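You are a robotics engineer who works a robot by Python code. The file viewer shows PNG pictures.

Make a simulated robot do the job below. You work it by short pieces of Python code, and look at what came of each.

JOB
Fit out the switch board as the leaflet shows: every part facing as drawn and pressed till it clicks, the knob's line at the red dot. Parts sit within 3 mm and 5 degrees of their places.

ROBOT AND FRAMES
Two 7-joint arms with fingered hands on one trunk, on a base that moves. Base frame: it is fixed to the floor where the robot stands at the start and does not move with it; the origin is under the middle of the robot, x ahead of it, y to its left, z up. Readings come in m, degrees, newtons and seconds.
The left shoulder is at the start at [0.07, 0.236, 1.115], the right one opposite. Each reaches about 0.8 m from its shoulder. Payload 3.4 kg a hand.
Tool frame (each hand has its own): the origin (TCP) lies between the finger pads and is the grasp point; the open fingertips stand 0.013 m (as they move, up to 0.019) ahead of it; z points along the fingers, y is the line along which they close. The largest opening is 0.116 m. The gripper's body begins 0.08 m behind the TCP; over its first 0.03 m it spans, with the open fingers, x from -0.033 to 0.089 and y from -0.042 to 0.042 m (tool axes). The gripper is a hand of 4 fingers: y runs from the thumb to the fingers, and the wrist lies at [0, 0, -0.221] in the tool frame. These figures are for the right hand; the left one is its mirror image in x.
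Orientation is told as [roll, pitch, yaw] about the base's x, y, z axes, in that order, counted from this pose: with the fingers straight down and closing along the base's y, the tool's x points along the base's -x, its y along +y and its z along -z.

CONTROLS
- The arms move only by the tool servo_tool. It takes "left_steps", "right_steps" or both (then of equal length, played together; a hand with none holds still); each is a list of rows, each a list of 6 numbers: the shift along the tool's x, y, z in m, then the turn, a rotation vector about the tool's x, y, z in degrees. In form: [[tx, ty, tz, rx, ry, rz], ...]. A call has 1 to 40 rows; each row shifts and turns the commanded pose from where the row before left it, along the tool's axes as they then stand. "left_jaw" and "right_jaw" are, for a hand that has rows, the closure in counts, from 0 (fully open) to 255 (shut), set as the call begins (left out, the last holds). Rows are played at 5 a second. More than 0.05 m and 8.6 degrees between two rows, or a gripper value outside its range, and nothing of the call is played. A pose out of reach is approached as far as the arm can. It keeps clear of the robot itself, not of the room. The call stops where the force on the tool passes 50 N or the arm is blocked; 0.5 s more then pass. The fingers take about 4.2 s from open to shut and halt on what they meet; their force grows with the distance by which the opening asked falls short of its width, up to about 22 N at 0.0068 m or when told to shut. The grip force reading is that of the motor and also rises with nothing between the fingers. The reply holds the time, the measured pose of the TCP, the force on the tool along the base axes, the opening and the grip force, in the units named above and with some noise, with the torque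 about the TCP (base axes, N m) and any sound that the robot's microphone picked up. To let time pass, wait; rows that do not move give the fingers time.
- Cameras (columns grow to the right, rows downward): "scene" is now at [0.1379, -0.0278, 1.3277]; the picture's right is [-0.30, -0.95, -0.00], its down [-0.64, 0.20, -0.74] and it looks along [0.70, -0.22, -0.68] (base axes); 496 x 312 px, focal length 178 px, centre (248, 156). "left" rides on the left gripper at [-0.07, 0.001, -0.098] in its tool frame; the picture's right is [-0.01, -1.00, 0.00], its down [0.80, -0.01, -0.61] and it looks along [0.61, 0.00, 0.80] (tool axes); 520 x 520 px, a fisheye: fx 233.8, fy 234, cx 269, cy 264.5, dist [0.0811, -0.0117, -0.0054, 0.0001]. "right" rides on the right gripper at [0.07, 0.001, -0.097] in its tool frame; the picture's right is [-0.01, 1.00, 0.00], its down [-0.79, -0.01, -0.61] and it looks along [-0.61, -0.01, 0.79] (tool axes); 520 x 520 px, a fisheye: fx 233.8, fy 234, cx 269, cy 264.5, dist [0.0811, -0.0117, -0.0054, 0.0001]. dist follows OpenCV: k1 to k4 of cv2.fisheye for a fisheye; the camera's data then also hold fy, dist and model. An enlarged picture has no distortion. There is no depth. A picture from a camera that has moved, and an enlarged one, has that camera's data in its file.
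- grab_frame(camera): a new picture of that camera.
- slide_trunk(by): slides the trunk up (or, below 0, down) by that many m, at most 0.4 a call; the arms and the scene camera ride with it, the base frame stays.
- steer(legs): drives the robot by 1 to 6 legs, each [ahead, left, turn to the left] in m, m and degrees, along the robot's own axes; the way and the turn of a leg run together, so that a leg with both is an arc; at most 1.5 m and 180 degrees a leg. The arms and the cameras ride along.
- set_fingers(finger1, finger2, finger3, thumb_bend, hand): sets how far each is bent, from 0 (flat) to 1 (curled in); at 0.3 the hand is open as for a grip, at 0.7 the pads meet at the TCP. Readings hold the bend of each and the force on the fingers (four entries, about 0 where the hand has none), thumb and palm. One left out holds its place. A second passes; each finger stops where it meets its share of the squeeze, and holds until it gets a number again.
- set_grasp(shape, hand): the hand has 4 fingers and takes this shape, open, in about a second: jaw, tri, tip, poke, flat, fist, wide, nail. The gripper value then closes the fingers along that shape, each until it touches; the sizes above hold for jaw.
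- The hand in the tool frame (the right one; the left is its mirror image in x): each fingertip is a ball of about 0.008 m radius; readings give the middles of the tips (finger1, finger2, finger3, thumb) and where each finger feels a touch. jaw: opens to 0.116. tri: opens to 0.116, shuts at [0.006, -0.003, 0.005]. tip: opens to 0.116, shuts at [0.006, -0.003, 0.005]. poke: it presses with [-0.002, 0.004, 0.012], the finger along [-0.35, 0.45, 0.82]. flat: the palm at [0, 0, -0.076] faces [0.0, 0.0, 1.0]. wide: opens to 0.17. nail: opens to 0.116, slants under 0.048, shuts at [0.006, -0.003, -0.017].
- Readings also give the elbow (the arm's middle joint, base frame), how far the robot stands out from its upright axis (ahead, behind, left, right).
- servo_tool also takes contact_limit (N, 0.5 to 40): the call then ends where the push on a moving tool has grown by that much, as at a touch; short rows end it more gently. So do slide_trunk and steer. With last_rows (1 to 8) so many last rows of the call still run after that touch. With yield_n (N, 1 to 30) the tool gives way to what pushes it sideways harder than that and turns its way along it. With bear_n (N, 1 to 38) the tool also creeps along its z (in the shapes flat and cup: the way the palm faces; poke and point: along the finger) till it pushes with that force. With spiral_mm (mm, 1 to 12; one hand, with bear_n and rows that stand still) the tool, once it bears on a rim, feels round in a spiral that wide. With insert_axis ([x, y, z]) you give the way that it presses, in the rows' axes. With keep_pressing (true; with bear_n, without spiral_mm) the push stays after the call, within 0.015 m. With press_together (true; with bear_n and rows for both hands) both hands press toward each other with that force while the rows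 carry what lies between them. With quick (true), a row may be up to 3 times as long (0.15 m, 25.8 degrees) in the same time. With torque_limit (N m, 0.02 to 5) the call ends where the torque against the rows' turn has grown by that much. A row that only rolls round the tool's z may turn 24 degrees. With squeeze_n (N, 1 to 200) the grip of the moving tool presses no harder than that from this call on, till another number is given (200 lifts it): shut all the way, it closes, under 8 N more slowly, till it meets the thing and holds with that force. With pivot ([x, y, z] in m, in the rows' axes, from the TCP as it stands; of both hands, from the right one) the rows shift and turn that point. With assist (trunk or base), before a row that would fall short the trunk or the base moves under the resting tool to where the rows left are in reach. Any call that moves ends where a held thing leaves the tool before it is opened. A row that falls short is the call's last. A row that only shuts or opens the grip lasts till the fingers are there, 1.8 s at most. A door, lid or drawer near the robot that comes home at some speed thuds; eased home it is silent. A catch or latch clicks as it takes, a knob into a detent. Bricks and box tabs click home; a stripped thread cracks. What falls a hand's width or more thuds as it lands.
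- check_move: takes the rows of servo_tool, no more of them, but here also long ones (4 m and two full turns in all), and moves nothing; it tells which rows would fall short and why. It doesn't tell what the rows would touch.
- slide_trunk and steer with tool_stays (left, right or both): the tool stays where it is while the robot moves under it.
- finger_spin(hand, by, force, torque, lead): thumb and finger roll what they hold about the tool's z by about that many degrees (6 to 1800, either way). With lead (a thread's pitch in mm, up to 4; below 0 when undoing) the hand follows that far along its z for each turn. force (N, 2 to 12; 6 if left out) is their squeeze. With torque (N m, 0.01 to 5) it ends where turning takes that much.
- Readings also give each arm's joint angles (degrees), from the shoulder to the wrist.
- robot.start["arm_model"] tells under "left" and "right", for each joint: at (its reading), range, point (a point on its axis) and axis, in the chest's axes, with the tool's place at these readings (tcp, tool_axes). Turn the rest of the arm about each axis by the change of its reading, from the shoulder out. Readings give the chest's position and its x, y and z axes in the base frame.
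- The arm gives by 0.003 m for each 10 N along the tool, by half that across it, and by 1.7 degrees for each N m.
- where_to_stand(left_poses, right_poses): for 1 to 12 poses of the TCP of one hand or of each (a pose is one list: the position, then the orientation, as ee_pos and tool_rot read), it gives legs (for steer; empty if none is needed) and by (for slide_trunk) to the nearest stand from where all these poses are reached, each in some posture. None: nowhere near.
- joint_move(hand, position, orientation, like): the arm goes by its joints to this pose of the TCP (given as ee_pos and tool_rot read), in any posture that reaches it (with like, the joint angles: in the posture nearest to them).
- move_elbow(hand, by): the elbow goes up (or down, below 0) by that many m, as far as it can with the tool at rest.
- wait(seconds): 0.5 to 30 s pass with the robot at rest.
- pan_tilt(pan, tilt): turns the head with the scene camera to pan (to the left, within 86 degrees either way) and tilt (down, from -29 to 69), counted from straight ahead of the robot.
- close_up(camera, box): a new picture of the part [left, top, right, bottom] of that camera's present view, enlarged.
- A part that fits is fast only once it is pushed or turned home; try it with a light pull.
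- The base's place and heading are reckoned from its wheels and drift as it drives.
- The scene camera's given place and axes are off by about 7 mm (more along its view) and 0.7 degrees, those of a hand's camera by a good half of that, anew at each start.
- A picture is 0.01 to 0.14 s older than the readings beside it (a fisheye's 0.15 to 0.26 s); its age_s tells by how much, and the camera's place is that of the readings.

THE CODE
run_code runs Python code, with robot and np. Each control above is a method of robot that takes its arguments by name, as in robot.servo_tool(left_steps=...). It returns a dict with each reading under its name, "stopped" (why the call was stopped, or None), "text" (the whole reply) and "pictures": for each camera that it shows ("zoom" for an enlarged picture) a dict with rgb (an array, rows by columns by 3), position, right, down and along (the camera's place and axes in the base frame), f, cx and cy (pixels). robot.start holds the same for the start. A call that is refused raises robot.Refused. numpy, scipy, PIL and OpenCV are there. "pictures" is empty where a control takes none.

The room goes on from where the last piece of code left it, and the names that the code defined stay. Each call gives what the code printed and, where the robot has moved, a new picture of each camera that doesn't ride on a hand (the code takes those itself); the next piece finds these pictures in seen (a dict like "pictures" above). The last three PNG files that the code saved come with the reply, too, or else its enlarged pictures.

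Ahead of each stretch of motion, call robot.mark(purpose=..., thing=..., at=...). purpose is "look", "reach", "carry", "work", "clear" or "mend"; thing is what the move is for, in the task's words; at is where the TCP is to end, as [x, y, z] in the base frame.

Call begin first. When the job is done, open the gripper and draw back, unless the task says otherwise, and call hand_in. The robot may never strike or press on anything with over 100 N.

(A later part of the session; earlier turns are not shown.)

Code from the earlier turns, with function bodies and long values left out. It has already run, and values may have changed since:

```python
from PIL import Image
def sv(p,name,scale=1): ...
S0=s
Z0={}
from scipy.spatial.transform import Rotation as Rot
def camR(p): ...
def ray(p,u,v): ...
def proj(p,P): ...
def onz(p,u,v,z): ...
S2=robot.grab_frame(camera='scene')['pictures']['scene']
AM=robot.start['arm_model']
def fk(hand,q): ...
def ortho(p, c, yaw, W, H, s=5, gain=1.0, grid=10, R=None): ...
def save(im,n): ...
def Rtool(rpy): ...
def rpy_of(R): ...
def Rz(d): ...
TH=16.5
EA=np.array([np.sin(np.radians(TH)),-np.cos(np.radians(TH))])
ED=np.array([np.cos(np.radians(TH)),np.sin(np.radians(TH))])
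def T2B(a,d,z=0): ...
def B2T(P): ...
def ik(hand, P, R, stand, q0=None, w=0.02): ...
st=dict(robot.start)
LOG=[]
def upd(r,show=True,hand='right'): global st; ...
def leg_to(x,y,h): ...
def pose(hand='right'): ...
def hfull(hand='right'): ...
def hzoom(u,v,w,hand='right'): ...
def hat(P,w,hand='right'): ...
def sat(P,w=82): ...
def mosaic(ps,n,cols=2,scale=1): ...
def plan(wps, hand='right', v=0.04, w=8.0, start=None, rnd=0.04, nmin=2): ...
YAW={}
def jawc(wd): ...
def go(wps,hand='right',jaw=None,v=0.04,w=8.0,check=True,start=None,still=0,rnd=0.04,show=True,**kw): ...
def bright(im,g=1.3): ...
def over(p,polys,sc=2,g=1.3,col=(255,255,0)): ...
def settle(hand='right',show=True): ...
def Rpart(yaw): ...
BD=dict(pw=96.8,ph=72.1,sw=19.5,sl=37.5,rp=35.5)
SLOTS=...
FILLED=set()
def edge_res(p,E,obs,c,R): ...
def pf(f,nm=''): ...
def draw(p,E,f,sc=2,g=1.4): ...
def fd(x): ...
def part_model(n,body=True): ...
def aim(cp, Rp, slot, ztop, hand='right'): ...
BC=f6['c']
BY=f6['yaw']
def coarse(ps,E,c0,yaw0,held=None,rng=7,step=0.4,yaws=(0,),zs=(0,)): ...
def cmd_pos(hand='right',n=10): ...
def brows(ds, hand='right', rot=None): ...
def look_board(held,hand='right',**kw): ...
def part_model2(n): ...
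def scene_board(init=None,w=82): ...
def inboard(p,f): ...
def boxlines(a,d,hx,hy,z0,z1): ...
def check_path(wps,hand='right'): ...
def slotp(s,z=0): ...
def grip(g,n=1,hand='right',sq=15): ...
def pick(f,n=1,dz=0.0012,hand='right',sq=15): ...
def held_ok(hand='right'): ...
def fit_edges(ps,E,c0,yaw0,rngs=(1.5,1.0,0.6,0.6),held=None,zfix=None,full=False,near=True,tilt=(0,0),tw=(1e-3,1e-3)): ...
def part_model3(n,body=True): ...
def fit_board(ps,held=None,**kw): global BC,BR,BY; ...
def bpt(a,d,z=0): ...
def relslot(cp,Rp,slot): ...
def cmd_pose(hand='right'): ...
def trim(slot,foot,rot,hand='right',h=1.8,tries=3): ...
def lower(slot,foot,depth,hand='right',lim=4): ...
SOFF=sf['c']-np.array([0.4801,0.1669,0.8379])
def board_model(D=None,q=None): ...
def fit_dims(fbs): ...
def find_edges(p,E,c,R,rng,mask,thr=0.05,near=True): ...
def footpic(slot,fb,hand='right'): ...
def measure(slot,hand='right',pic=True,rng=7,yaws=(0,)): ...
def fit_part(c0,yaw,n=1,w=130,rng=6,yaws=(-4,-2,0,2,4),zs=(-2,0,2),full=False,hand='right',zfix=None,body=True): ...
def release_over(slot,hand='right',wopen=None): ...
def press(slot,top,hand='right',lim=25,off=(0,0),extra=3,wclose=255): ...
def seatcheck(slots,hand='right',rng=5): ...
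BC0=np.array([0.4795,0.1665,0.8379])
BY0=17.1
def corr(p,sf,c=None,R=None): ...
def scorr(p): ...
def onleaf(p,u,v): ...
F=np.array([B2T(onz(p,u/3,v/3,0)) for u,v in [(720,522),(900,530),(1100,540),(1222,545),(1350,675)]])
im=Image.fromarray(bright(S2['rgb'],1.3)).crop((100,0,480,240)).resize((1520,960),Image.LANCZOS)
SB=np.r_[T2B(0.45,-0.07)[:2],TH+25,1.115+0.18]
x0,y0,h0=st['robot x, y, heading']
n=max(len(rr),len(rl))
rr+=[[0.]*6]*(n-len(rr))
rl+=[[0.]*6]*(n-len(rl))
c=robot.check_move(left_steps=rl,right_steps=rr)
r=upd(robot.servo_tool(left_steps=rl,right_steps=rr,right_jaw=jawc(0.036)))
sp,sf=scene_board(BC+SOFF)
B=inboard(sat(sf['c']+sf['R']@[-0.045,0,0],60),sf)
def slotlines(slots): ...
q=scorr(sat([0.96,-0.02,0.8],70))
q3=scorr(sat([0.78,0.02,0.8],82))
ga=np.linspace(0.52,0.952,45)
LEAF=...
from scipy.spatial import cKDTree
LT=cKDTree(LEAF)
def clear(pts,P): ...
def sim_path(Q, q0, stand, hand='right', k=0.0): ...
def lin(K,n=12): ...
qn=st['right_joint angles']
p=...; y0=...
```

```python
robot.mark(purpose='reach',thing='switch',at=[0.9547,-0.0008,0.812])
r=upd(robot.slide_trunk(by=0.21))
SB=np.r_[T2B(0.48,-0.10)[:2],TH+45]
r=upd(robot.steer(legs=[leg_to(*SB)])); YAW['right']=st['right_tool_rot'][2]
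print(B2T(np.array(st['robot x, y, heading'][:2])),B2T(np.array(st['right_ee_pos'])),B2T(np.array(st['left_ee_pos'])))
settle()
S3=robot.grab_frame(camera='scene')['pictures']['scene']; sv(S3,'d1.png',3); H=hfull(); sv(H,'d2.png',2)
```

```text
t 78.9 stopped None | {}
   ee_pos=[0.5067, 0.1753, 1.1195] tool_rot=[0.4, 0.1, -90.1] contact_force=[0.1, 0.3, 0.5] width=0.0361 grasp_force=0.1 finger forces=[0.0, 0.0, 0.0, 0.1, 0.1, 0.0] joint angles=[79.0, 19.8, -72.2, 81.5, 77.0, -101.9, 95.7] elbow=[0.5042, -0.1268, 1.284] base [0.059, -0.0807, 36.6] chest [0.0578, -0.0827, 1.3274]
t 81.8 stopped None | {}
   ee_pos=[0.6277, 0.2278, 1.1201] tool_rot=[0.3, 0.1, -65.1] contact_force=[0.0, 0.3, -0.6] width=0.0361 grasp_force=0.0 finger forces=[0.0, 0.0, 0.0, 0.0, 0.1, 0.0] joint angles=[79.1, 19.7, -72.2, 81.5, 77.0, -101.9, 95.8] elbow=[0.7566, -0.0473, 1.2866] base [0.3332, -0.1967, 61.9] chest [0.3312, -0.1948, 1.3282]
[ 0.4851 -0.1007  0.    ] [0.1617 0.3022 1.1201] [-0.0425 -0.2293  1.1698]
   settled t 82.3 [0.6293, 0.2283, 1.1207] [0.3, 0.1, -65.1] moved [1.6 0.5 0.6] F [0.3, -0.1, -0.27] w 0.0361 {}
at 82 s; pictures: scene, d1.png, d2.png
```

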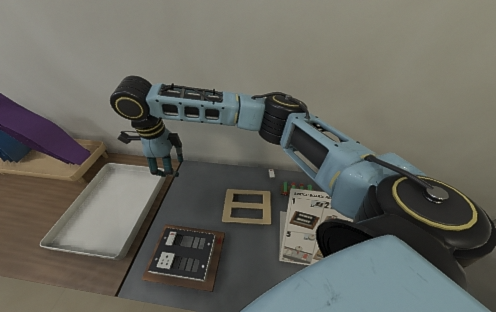

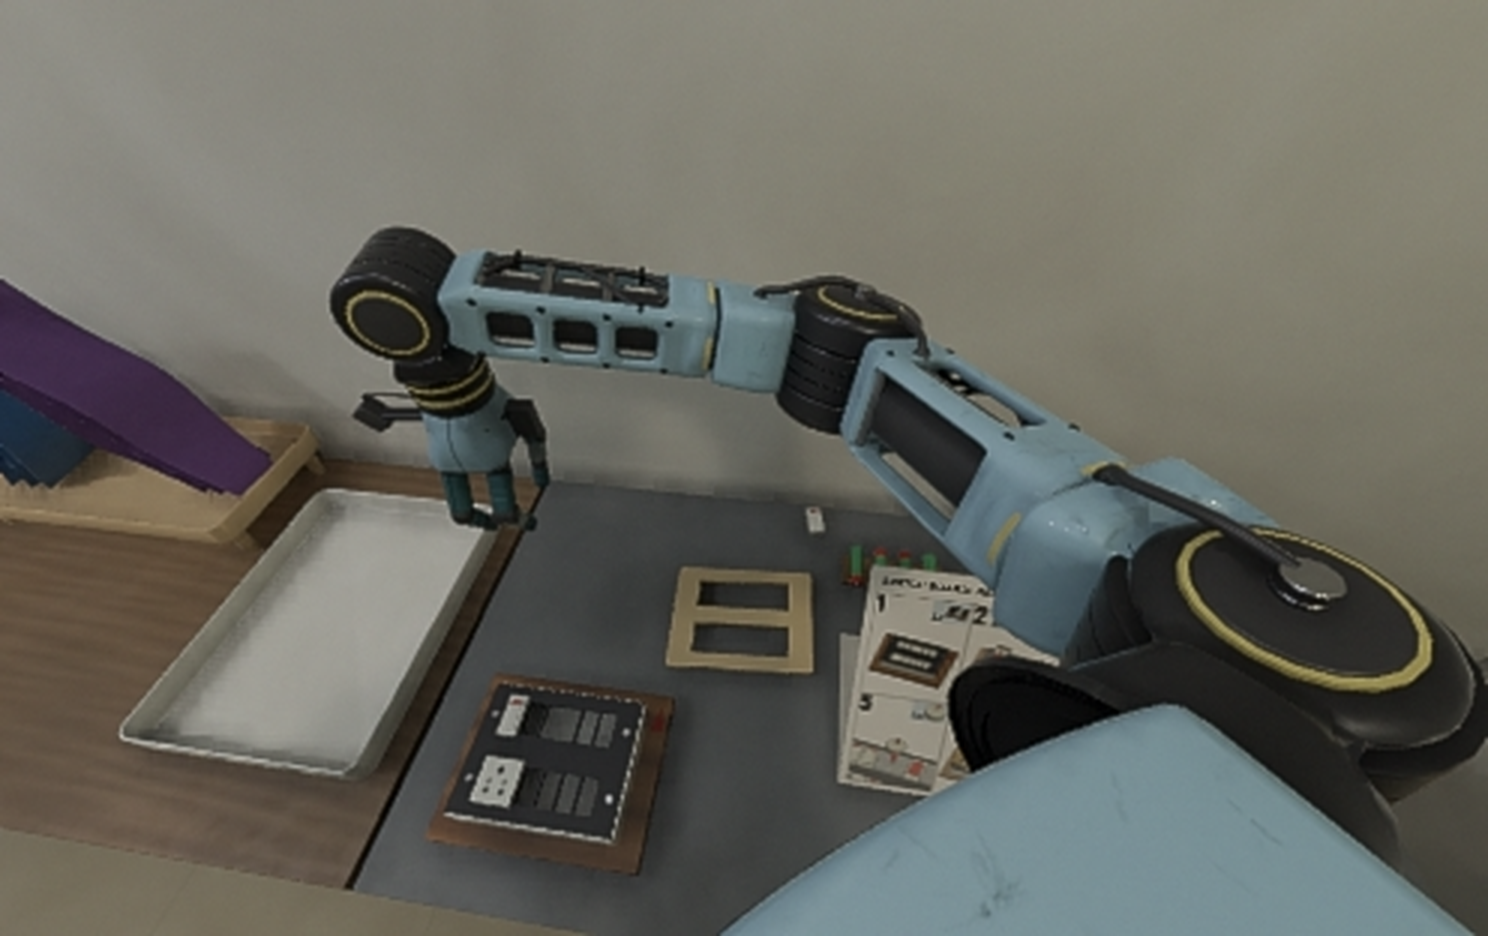

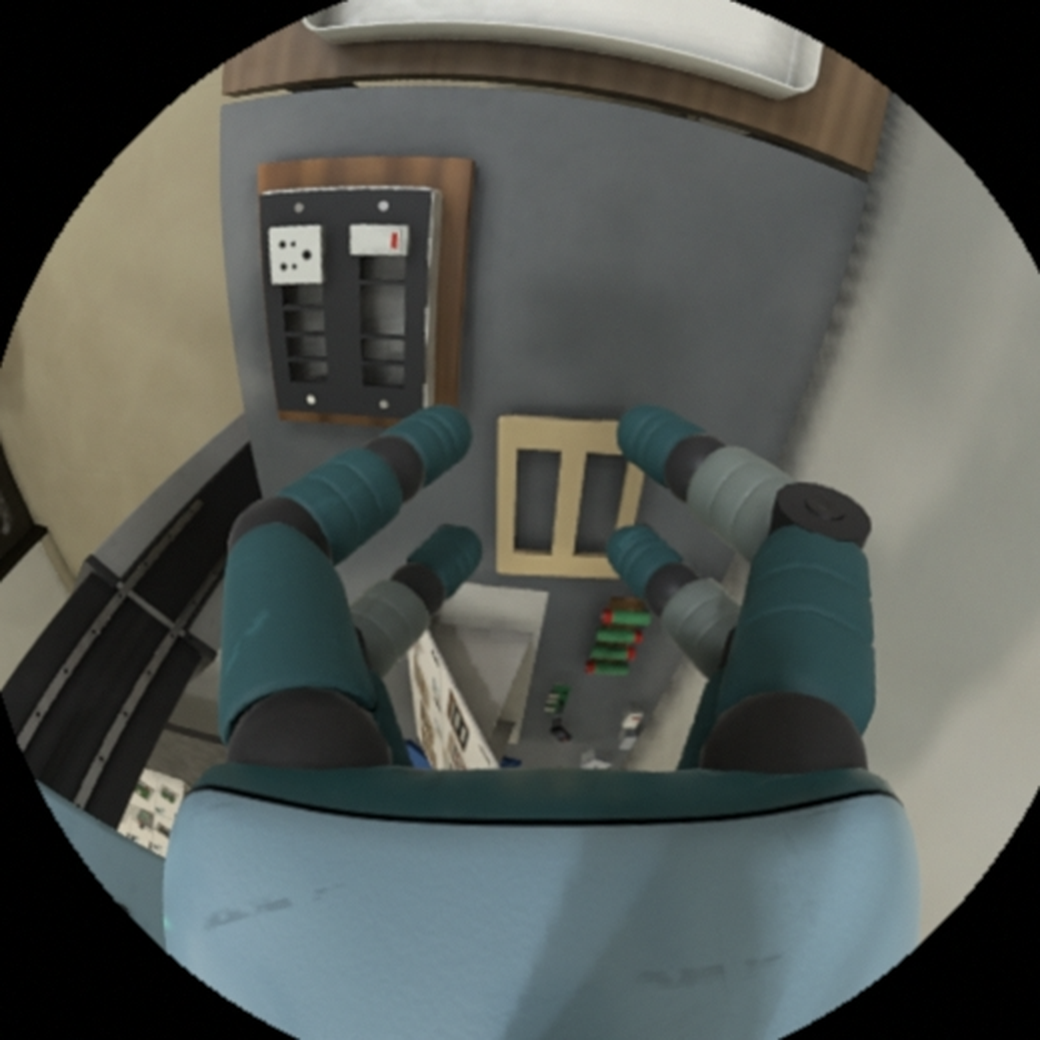

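```python
ps=[hat(bpt(0,0),140),hat(bpt(40,0),90)]
fb=fit_board(ps,None,rng=14,step=0.6,yaws=(-1,-0.5,0,0.5,1),zs=(-3,0,3))
DRIFT=dict(c=BC.copy(),yaw=BY)
def W2O(P): return DRIFT['c']+Rz(DRIFT['yaw']-BY0)@(np.array(P)-BC0)   # world (first stand) -> present odometry frame
def O2W(P): return BC0+Rz(BY0-DRIFT['yaw'])@(np.array(P)-DRIFT['c'])
B1=hzoom(295,355,70); save(over(B1,[],2,1.4),'e1.png')
COV1=hzoom(285,248,100)
q=scorr(sat([0.96,-0.02,0.8],70)); COV2=scorr(sat([0.76,0.04,0.8],82))
sp,sf=scene_board(BC+[0.01,-0.012,0]); q2=corr(sat([0.96,-0.02,0.8],70),sf,BC,Rpart(BY))
mosaic([ortho(q,[0.9547,-0.0008,0.8105],31,100,100,s=5),ortho(q2,[0.9547,-0.0008,0.8105],31,100,100,s=5),draw(ps[0],fb['E'],fb,1)],'e2.png',3); print(W2O([0.9547,-0.0008,0.8105]))
```

```text
board c [0.4774 0.1658 0.8357] yaw 17.33 tilt [ 0.   -0.14] n 973 inl 952 med 0.068
scene c [0.4964 0.163  0.8324] yaw 16.31 tilt [ 0.78 -0.4 ] n 1444 inl 1070 med 0.091
[0.9533 0.0004 0.8083]
at 82 s; pictures: e1.png, e2.png
```

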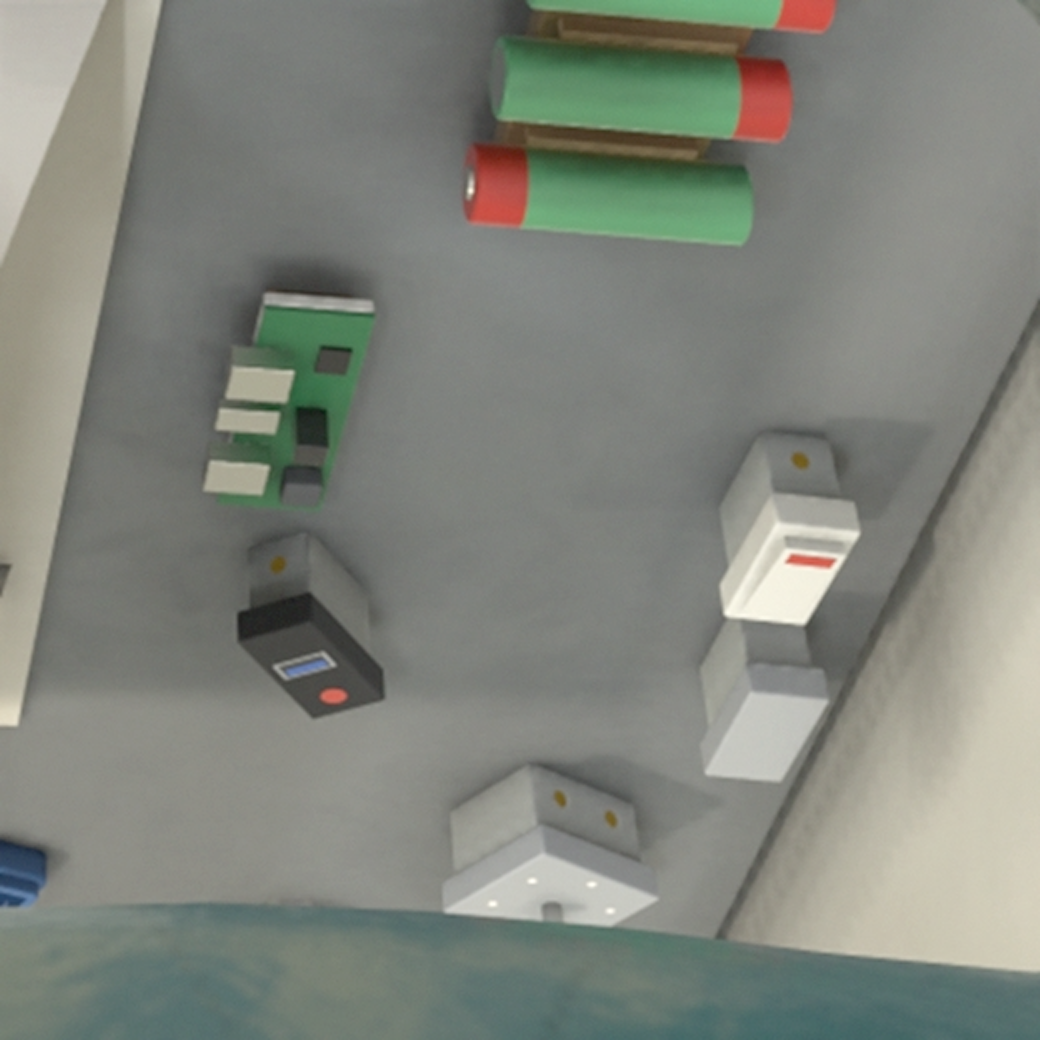

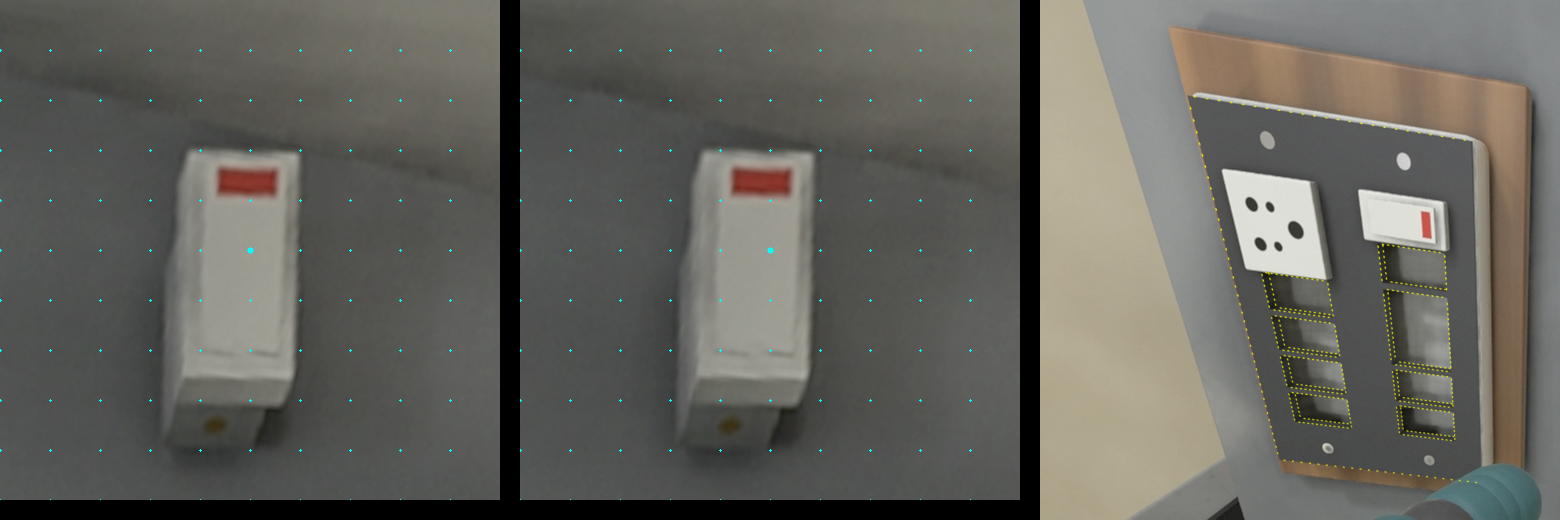

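```python
ZT=BC[2]-0.0565; ZP=BC[2]-0.0276
for nm,(u,v,z) in dict(e1=(1040,292,ZT),e2=(720,935,ZT),sw=(790,578,ZP),blank=(766,737,ZP),usb=(312,668,ZP),dim=(550,905,ZP),leg=(20,724,ZT),leg2=(160,0,ZT),pcb=(270,505,ZT+0.005)).items(): print(nm,B2T(onz(B1,u/2,v/2,z)))
for u,v in [(222,100),(244,410),(868,180),(830,340)]: print(B2T(onz(H,u/2,v/2,ZT)))
def stand_now():
    c=st['chest position']; ax=st['chest axes'][0]; return [c[0],c[1],np.degrees(np.arctan2(ax[1],ax[0])),c[2]]
def preview(wps,hand='right',**kw):
    rows,Q=plan(wps,hand,**kw); o=sim_path(Q,st[hand+'_joint angles'],stand_now(),hand)
    print('   preview q',o[-1][0].round(0),'elbow',B2T(o[-1][1][3]),'min clear',np.min([clear(x[1],y[:3]) for x,y in zip(o,Q)],0),'err',round(max(x[2] for x in o),4),'rows',len(rows))
def clear_now(hand='right'):
    S_=stand_now(); _,_,pts,_=fk(hand,st[hand+'_joint angles']); pts=pts@Rz(S_[2]).T+[S_[0],S_[1],S_[3]]; print('   elbow',B2T(pts[3]),'clear',clear(pts,pose(hand)[0]),'tcp',B2T(pose(hand)[0]))
def cstart(hand='right'): return cmd_pose(hand)[:2]
w=[(T2B(0.42,0.49,0.98),[0,0,-60])]; preview(w)
r=go(w,start=cstart()); settle(); clear_now()
H2=hfull(); B2=hat(T2B(0.97,0.5,0.8),110); B2b=hat(T2B(1.05,0.5,0.8),70)
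mosaic([bright(H2['rgb'],1),bright(B2['rgb']),bright(B2b['rgb'])],'f1.png',3,1.2)
```

```text
e1 [0.7039 0.6011 0.7792]
e2 [1.0517 0.6087 0.7792]
sw [0.793  0.5561 0.8081]
blank [0.8731 0.5711 0.8081]
usb [0.8544 0.4411 0.8081]
dim [0.9775 0.5336 0.8081]
leg [0.9507 0.3722 0.7792]
leg2 [0.624  0.3676 0.7792]
pcb [0.8175 0.4245 0.7842]
[-0.0141 -0.0085  0.7792]
[ 0.3049 -0.0061  0.7792]
[-0.0227  0.5869  0.7792]
[0.1424 0.6005 0.7792]
   preview q [ 58.  68. -73.  94.  78. -78.  57.] elbow [0.6901 0.3656 1.2687] min clear [0.16 0.15 0.16 0.13] err 0.0 rows 11
t 85.7 stopped None | {"right joints allow a turn about the tool's z of": [110.0, -230.0]}
   ee_pos=[0.8824, 0.0328, 0.98] tool_rot=[-0.2, 0.0, -60.1] contact_force=[0.7, 0.3, -0.3] width=0.0361 grasp_force=0.0 finger forces=[0.0, 0.0, 0.0, 0.1, 0.1, 0.1] joint angles=[57.0, 67.9, -70.9, 94.0, 77.4, -79.2, 57.1] elbow=[0.8382, -0.2637, 1.2664] base [0.3332, -0.1967, 61.9] chest [0.332, -0.1949, 1.3269]
   rows 11 err mm [ 1.3 -0.7  0. ]
   settled t 86.2 [0.8822, 0.0329, 0.9798] [-0.3, 0.0, -60.1] moved [-0.2  0.1 -0.2] F [-0.11, 0.06, -0.13] w 0.0361 {}
   elbow [0.691  0.3657 1.2656] clear [0.161 0.151 0.158 0.13 ] tcp [0.4209 0.4909 0.9798]
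at 86 s; pictures: scene, f1.png
```

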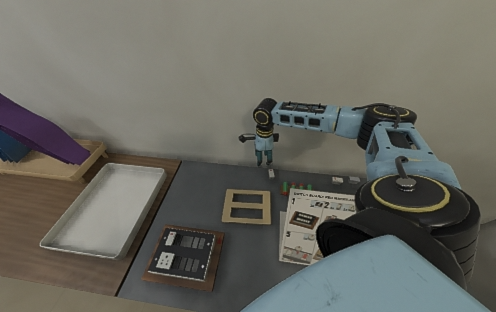

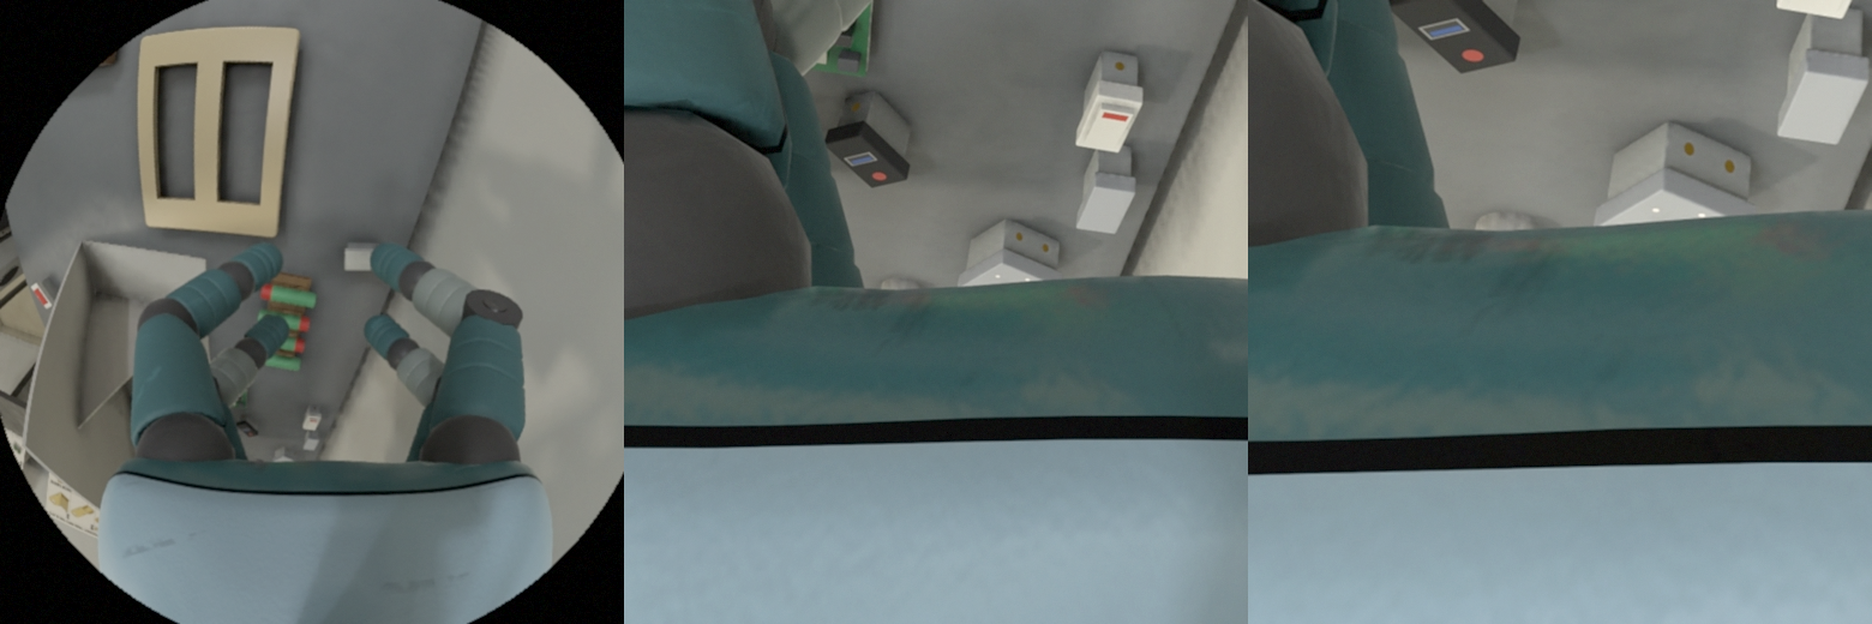

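```python
COV3=[hzoom(180,115,200),hzoom(180,150,130)]
RW=np.c_[np.r_[EA,0],[0,0,1],-np.r_[ED,0]]
Wh=[hat(T2B(0.45,0.63,0.80),160),hat(T2B(0.35,0.63,0.85),160),hat(T2B(0.85,0.63,0.82),110)]
Ws=[corr(sat(T2B(0.33,0.63,0.85),82),sf,BC,Rpart(BY)),corr(sat(T2B(0.75,0.63,0.85),82),sf,BC,Rpart(BY))]
def wall(p,dw,a=0.55,W=800):
    o=ortho(p,T2B(a,dw,0.85),0,W,320,s=1.2,grid=0,R=RW).astype(float).mean(2); m=np.median(o[o>0]); o=np.clip((o-m)*4+128,0,255).astype(np.uint8); o=np.repeat(o[...,None],3,2)
    o[::60,::4]=(255,0,0); o[::4,::120]=(255,0,0); return o
mosaic([wall(p,0.63) for p in (H2,H,scorr(Z0['sw']),scorr(S0),Ws[0],Ws[1],Wh[1],Wh[2])],'g1.png',2)
```

```text
at 86 s; pictures: g1.png
```

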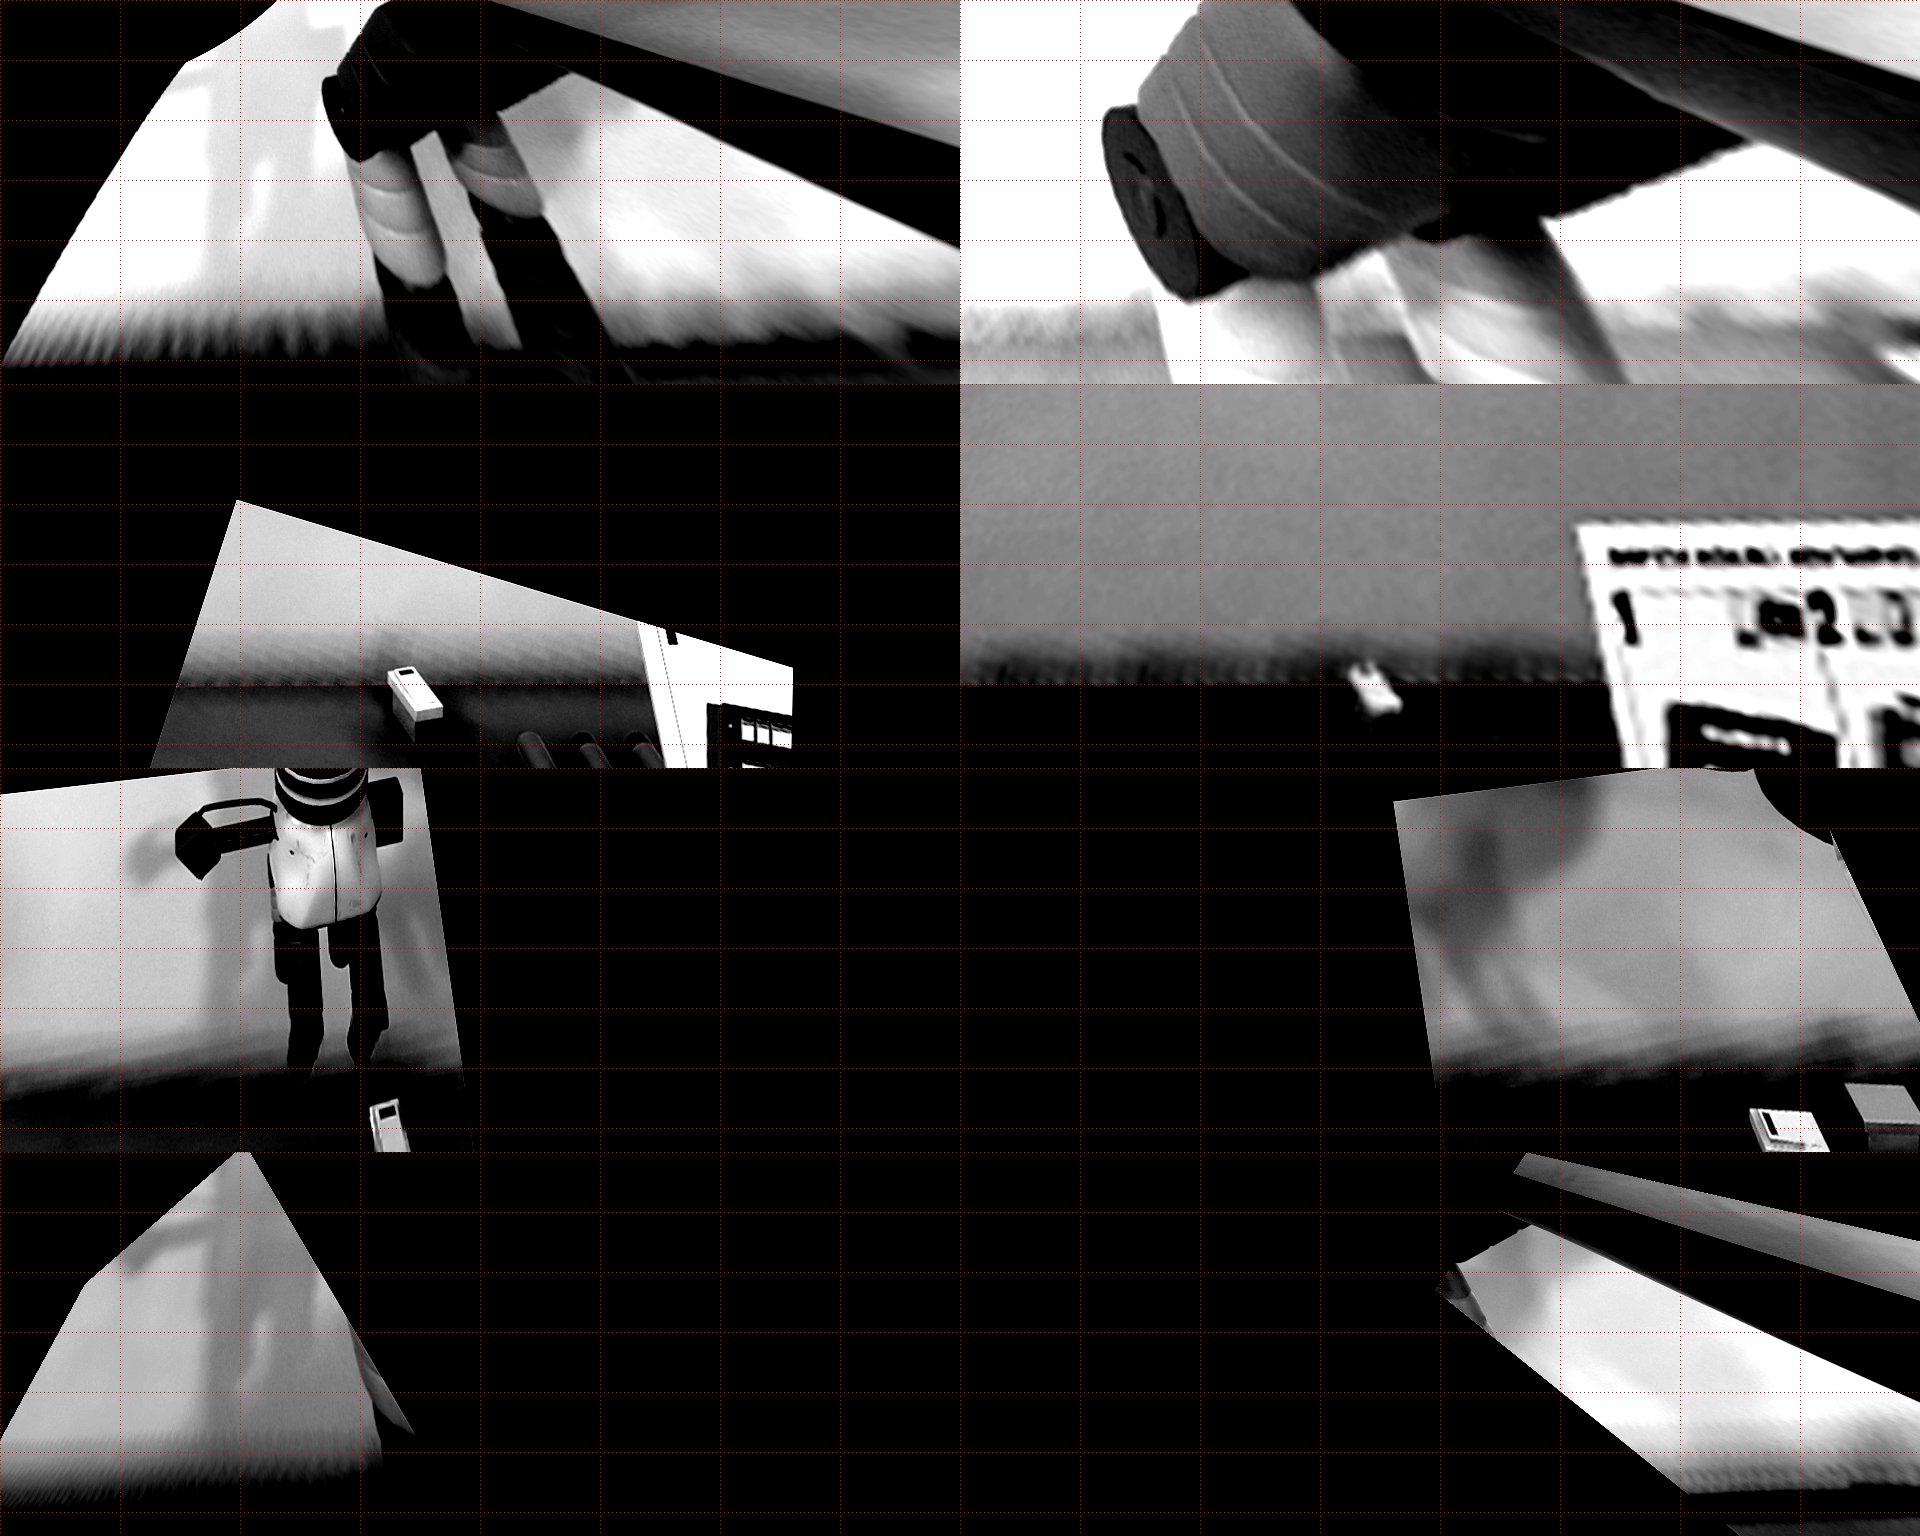

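```python
def avgpic(fn,n=4):
    ps=[fn() for i in range(n)]; p=dict(ps[0]); p['rgb']=np.mean([q['rgb'] for q in ps],0).round().astype(np.uint8); return p
Hf=avgpic(hfull); Sw=corr(avgpic(lambda:sat(T2B(0.48,0.63,0.88),130)),sf,BC,Rpart(BY))
def wall(p,dw,a=0.48,W=560):
    o=ortho(p,T2B(a,dw,0.88),0,W,260,s=1.5,grid=0,R=RW).astype(float).mean(2); m=np.percentile(o[o>0],80); o=np.clip((o-m)*6+200,0,255).astype(np.uint8); o=np.repeat(o[...,None],3,2)
    o[::75,::4]=(255,0,0); o[::4,::75]=(255,0,0); return o
mosaic([wall(p,dw) for dw in (0.61,0.63,0.65) for p in (Hf,Sw)],'g2.png',2)
```

```text
at 86 s; pictures: g2.png
```

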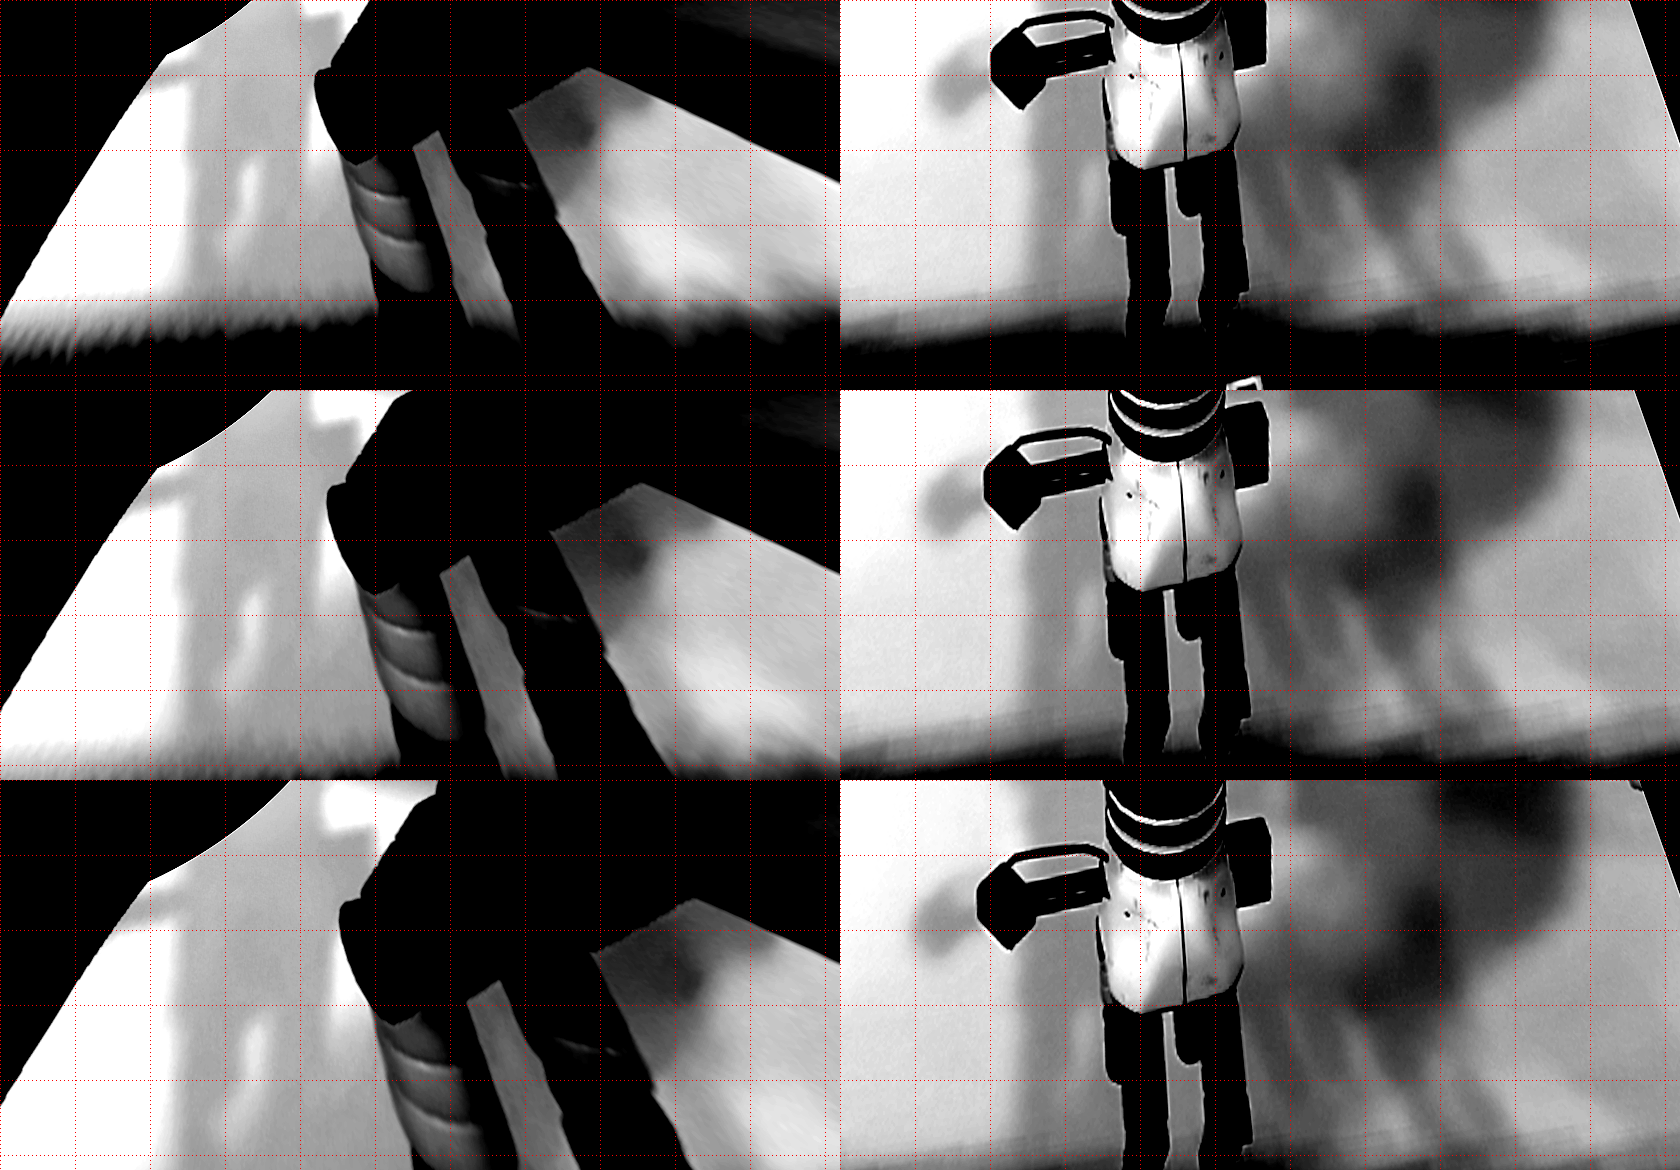

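```python
def intool(p,u,v,x):
    o,d=ray(p,u,v); o=p['R'].T@(o-p['P']); d=p['R'].T@d; return (o+d*(x-o[0])/d[0])*1000
print('knuckle',intool(H,822/2,510/2,0.028),intool(H,872/2,530/2,0.028),intool(H,872/2,530/2,0.019),intool(H,875/2,650/2,0.019),intool(H,228/2,540/2,0.019))
w=[([0.925,-0.002,0.92],[0,-4,25]),([0.949,-0.001,0.842],[0,-4,29.5])]; preview(w)
r=go(w); settle(); clear_now()
f=fit_part([0.9517,0.0003,0.8095],29.5); print(B2T(f['c']))
mosaic([draw(f['p'],f['E'],f,1,1.2),bright(hfull()['rgb'],1),bright(sat(pose()[0]+[0,0,0.08],110)['rgb'])],'h1.png',3,1.2)
```

```text
knuckle [ 28.      47.0412 -40.6807] [ 28.      54.3011 -46.37  ] [ 19.      66.3211 -34.5677] [ 19.      48.8602 -64.0447] [ 19.     -62.4357 -37.1652]
   preview q [ 48.  60. -79.  69.  77. -56. -46.] elbow [0.6694 0.3591 1.2247] min clear [0.12  0.11  0.099 0.126] err 0.0 rows 15
t 89.7 stopped None | {"right joints allow a turn about the tool's z of": [220.0, -120.0]}
   ee_pos=[0.9482, -0.0008, 0.8442] tool_rot=[0.1, -4.2, 29.8] contact_force=[0.4, -1.1, 0.3] width=0.0361 grasp_force=0.1 finger forces=[0.1, 0.0, 0.0, 0.1, 0.0, 0.0] joint angles=[49.9, 60.8, -81.7, 69.9, 77.0, -55.1, -45.6] elbow=[0.8293, -0.2425, 1.2253] base [0.3332, -0.1967, 61.9] chest [0.3321, -0.195, 1.3264]
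   rows 15 err mm [-0.8  0.2  2.2]
   settled t 90.2 [0.9483, -0.0006, 0.8439] [0.1, -4.3, 29.7] moved [ 0.1  0.2 -0.3] F [0.03, 0.04, 0.04] w 0.0361 {}
   elbow [0.6702 0.3608 1.2282] clear [0.123 0.113 0.101 0.131] tcp [0.4717 0.5448 0.8439]
part c [0.9469 0.0008 0.8116] yaw 29.74 tilt [0. 0.] n 100 inl 95 med 0.074
   in tool [ 2.98  1.87 32.18]
[0.47   0.5438 0.8116]
at 90 s; pictures: scene, h1.png
```

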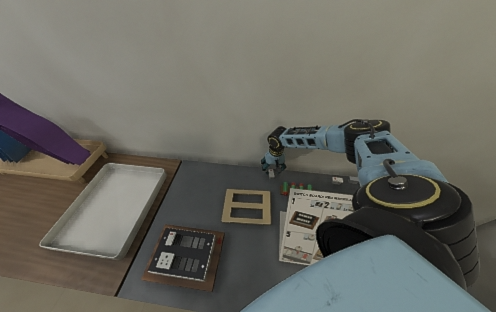

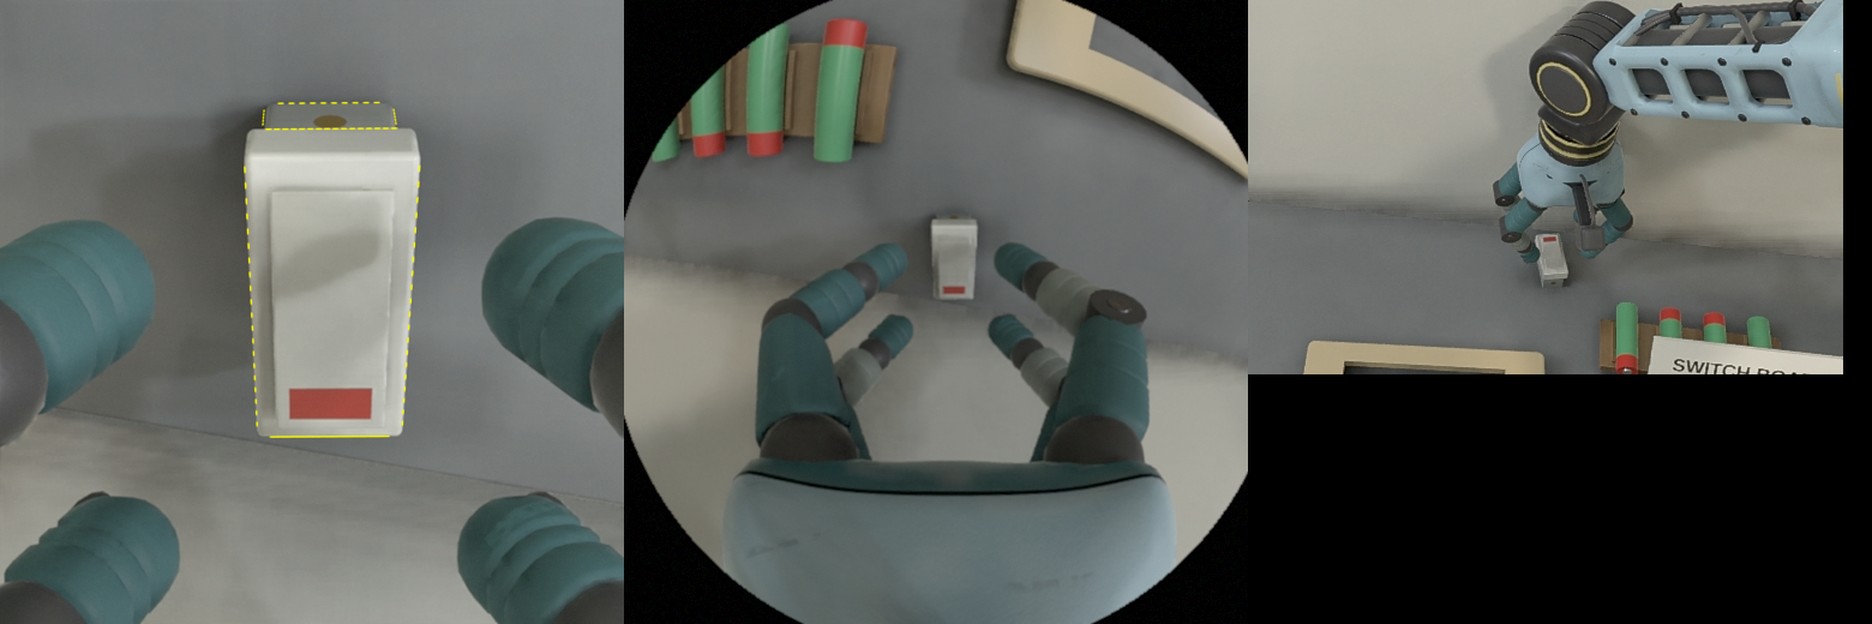

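```python
def pick(f,n=1,dz=0.0012,hand='right',sq=15,tilt=(0,0),**kw):
    r=go([(f['c']+[0,0,dz],[*tilt,f['yaw']])],hand=hand,v=0.02,**kw); settle(hand)
    g=fit_part(f['c'],f['yaw'],n,w=150 if n==1 else 170,rng=4,yaws=(-1,0,1),zs=(-3,-2,-1,0,1,2,3),hand=hand); o=g['intool']
    if g['inl']>45 and np.abs(o).max()<7 and not (abs(o[0])<1.4 and abs(o[1])<2.5 and -1.3<o[2]-dz*1000<0.9):
        upd(robot.servo_tool(**{hand+'_steps':[[o[0]/1000,o[1]/1000,o[2]/1000-dz,0,0,0]]}),False); settle(hand)
        g=fit_part(g['c'],g['yaw'],n,w=150 if n==1 else 170,rng=4,yaws=(-1,0,1),zs=(-3,-2,-1,0,1,2,3),hand=hand); o=g['intool']
    if g['inl']>45 and abs(o[0])<1.6 and abs(o[1])<3 and -1.6<o[2]-dz*1000<1.1: g=grip(g,n,hand,sq); g['ok']=held_ok(hand)
    else: print('NOT GRIPPED'); g['ok']=False
    save(draw(g['p'],g['E'],g,1.5,1.2),'p%d.png'%len(LOG)); return g
g=pick(f,dz=0.0018,tilt=(0,-3.5))
```

```text
t 91.5 stopped None | {"right joints allow a turn about the tool's z of": [220.0, -120.0]}
   ee_pos=[0.947, 0.0016, 0.8101] tool_rot=[0.1, -3.6, 29.6] contact_force=[-0.1, 0.7, -0.2] width=0.0361 grasp_force=0.0 finger forces=[0.1, 0.0, 0.0, 0.1, 0.0, 0.0] joint angles=[47.6, 55.7, -81.6, 62.2, 78.0, -52.4, -48.5] elbow=[0.8228, -0.2285, 1.2142] base [0.3332, -0.1967, 61.9] chest [0.3321, -0.195, 1.3264]
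   rows 4 err mm [ 0.1  0.8 -3.3]
   settled t 92.0 [0.9471, 0.0017, 0.8099] [0.1, -3.6, 29.6] moved [ 0.1  0.1 -0.2] F [-0.23, 0.51, -0.16] w 0.0361 {}
part c [0.9477 0.0016 0.808 ] yaw 29.64 tilt [0. 0.] n 100 inl 95 med 0.069
   in tool [-0.4  -0.36  1.96]
t 93.3 stopped None | {'left_mean force': [-0.05, 0.06, 0.12], 'right_mean force': [0.19, -0.15, -0.04], 'right_touch': [[0.0192, 0.0124, 0.0036], [-0.0185, 0.0111, 0.0044], [-0.0184, -0.0108, 0.0045], [0.0193, -0.0106, 0.0043]], "right joints allow a turn about the tool's z of": [220.0, -120.0]}
   ee_pos=[0.9466, 0.0021, 0.8098] tool_rot=[0.1, -3.6, 29.6] contact_force=[0.3, 0.0, 0.7] width=0.0194 grasp_force=15.1 finger forces=[13.7, 12.4, 12.6, 0.0, 13.8, 0.0] joint angles=[47.6, 55.6, -81.6, 62.3, 77.9, -52.3, -48.3] elbow=[0.8228, -0.2285, 1.2142] base [0.3332, -0.1967, 61.9] chest [0.3322, -0.1949, 1.3264]
part c [0.9472 0.0025 0.8078] yaw 29.76 tilt [0. 0.] n 79 inl 77 med 0.060
   in tool [-0.57  0.04  1.99]
at 93 s; pictures: scene, p56.png
```

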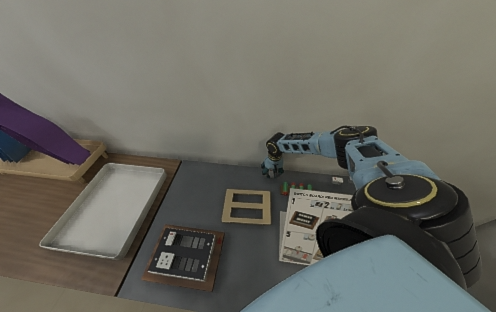

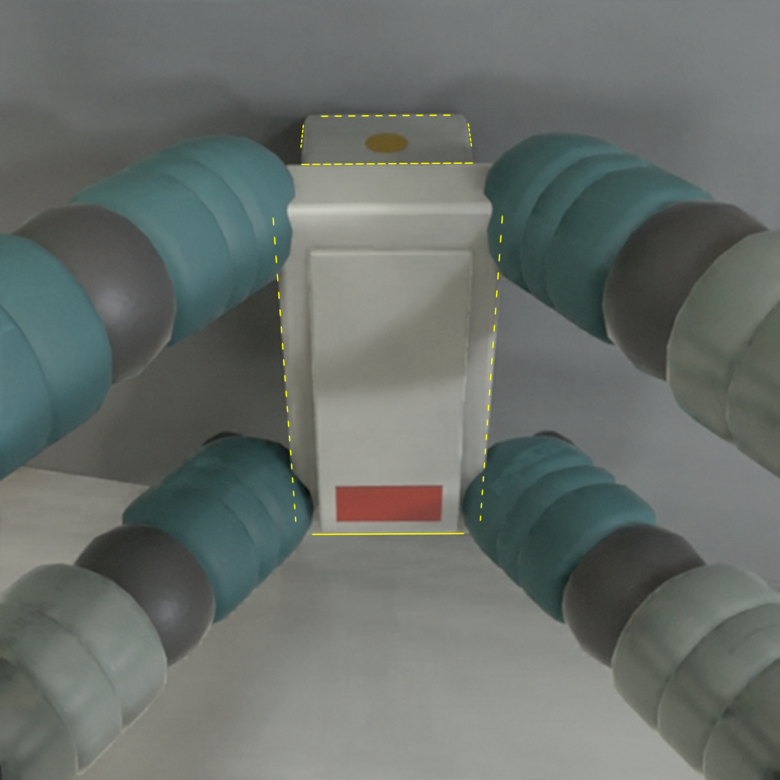

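```python
robot.mark(purpose='carry',thing='switch',at=list(slotp('f2',24)))
BR=Rpart(BY); P,_=pose()
w=[(P+[-0.005,0,0.095],[0,-3.5,29]),(slotp('f2',85),[0,-3.5,BY]),(slotp('f2',48),[0,-3.5,BY])]; preview(w)
r=go(w,start=cstart(),v=0.045,rnd=0.045); settle(); clear_now()
foot,rot,fb,g=measure('f2',yaws=(-0.5,0,0.5))
import shutil; shutil.copy('a.png','m%d.png'%len(LOG))
```

```text
preview q [ 56.   2. -87.  68.  54. -81.  24.] elbow [0.4238 0.2598 1.1746] min clear [0.084 0.074 0.084 0.112] err 0.0 rows 18
t 97.7 stopped None | {'right_touch': [[0.0192, 0.0112, 0.0037], [-0.0177, 0.0112, 0.0057], [-0.0193, -0.011, 0.0044], [0.0189, -0.0114, 0.004]], "right joints allow a turn about the tool's z of": [170.0, -200.0]}
   ee_pos=[0.5008, 0.2089, 0.8843] tool_rot=[0.1, -3.4, 17.3] contact_force=[-0.9, -0.6, -0.6] width=0.0194 grasp_force=14.5 finger forces=[13.3, 12.7, 12.9, 0.1, 13.2, 0.0] joint angles=[55.9, 1.9, -86.8, 68.6, 54.1, -80.9, 23.8] elbow=[0.6623, -0.0386, 1.1754] base [0.3332, -0.1967, 61.9] chest [0.3301, -0.1941, 1.3266]
   rows 16 err mm [-0.1 -0.3  0.6]
   settled t 98.2 [0.501, 0.2093, 0.8829] [0.1, -3.4, 17.4] moved [ 0.2  0.4 -1.4] F [-0.15, 0.0, -0.05] w 0.0194 {}
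   elbow [0.4233 0.2591 1.1749] clear [0.111 0.101 0.111 0.329] tcp [0.1434 0.1755 0.8829]
board c [0.4778 0.1661 0.8378] yaw 17.37 tilt [0.03 0.24] n 193 inl 189 med 0.038
part c [0.5015 0.2097 0.8812] yaw 17.62 tilt [-0.6  -0.78] n 78 inl 77 med 0.062
   in tool [-0.53  0.24  1.74]
   part top [-0.23  0.41 43.21] foot [ 0.29  0.09 14.22] rot [-0.63 -1.02  0.25]
at 98 s; pictures: scene
```

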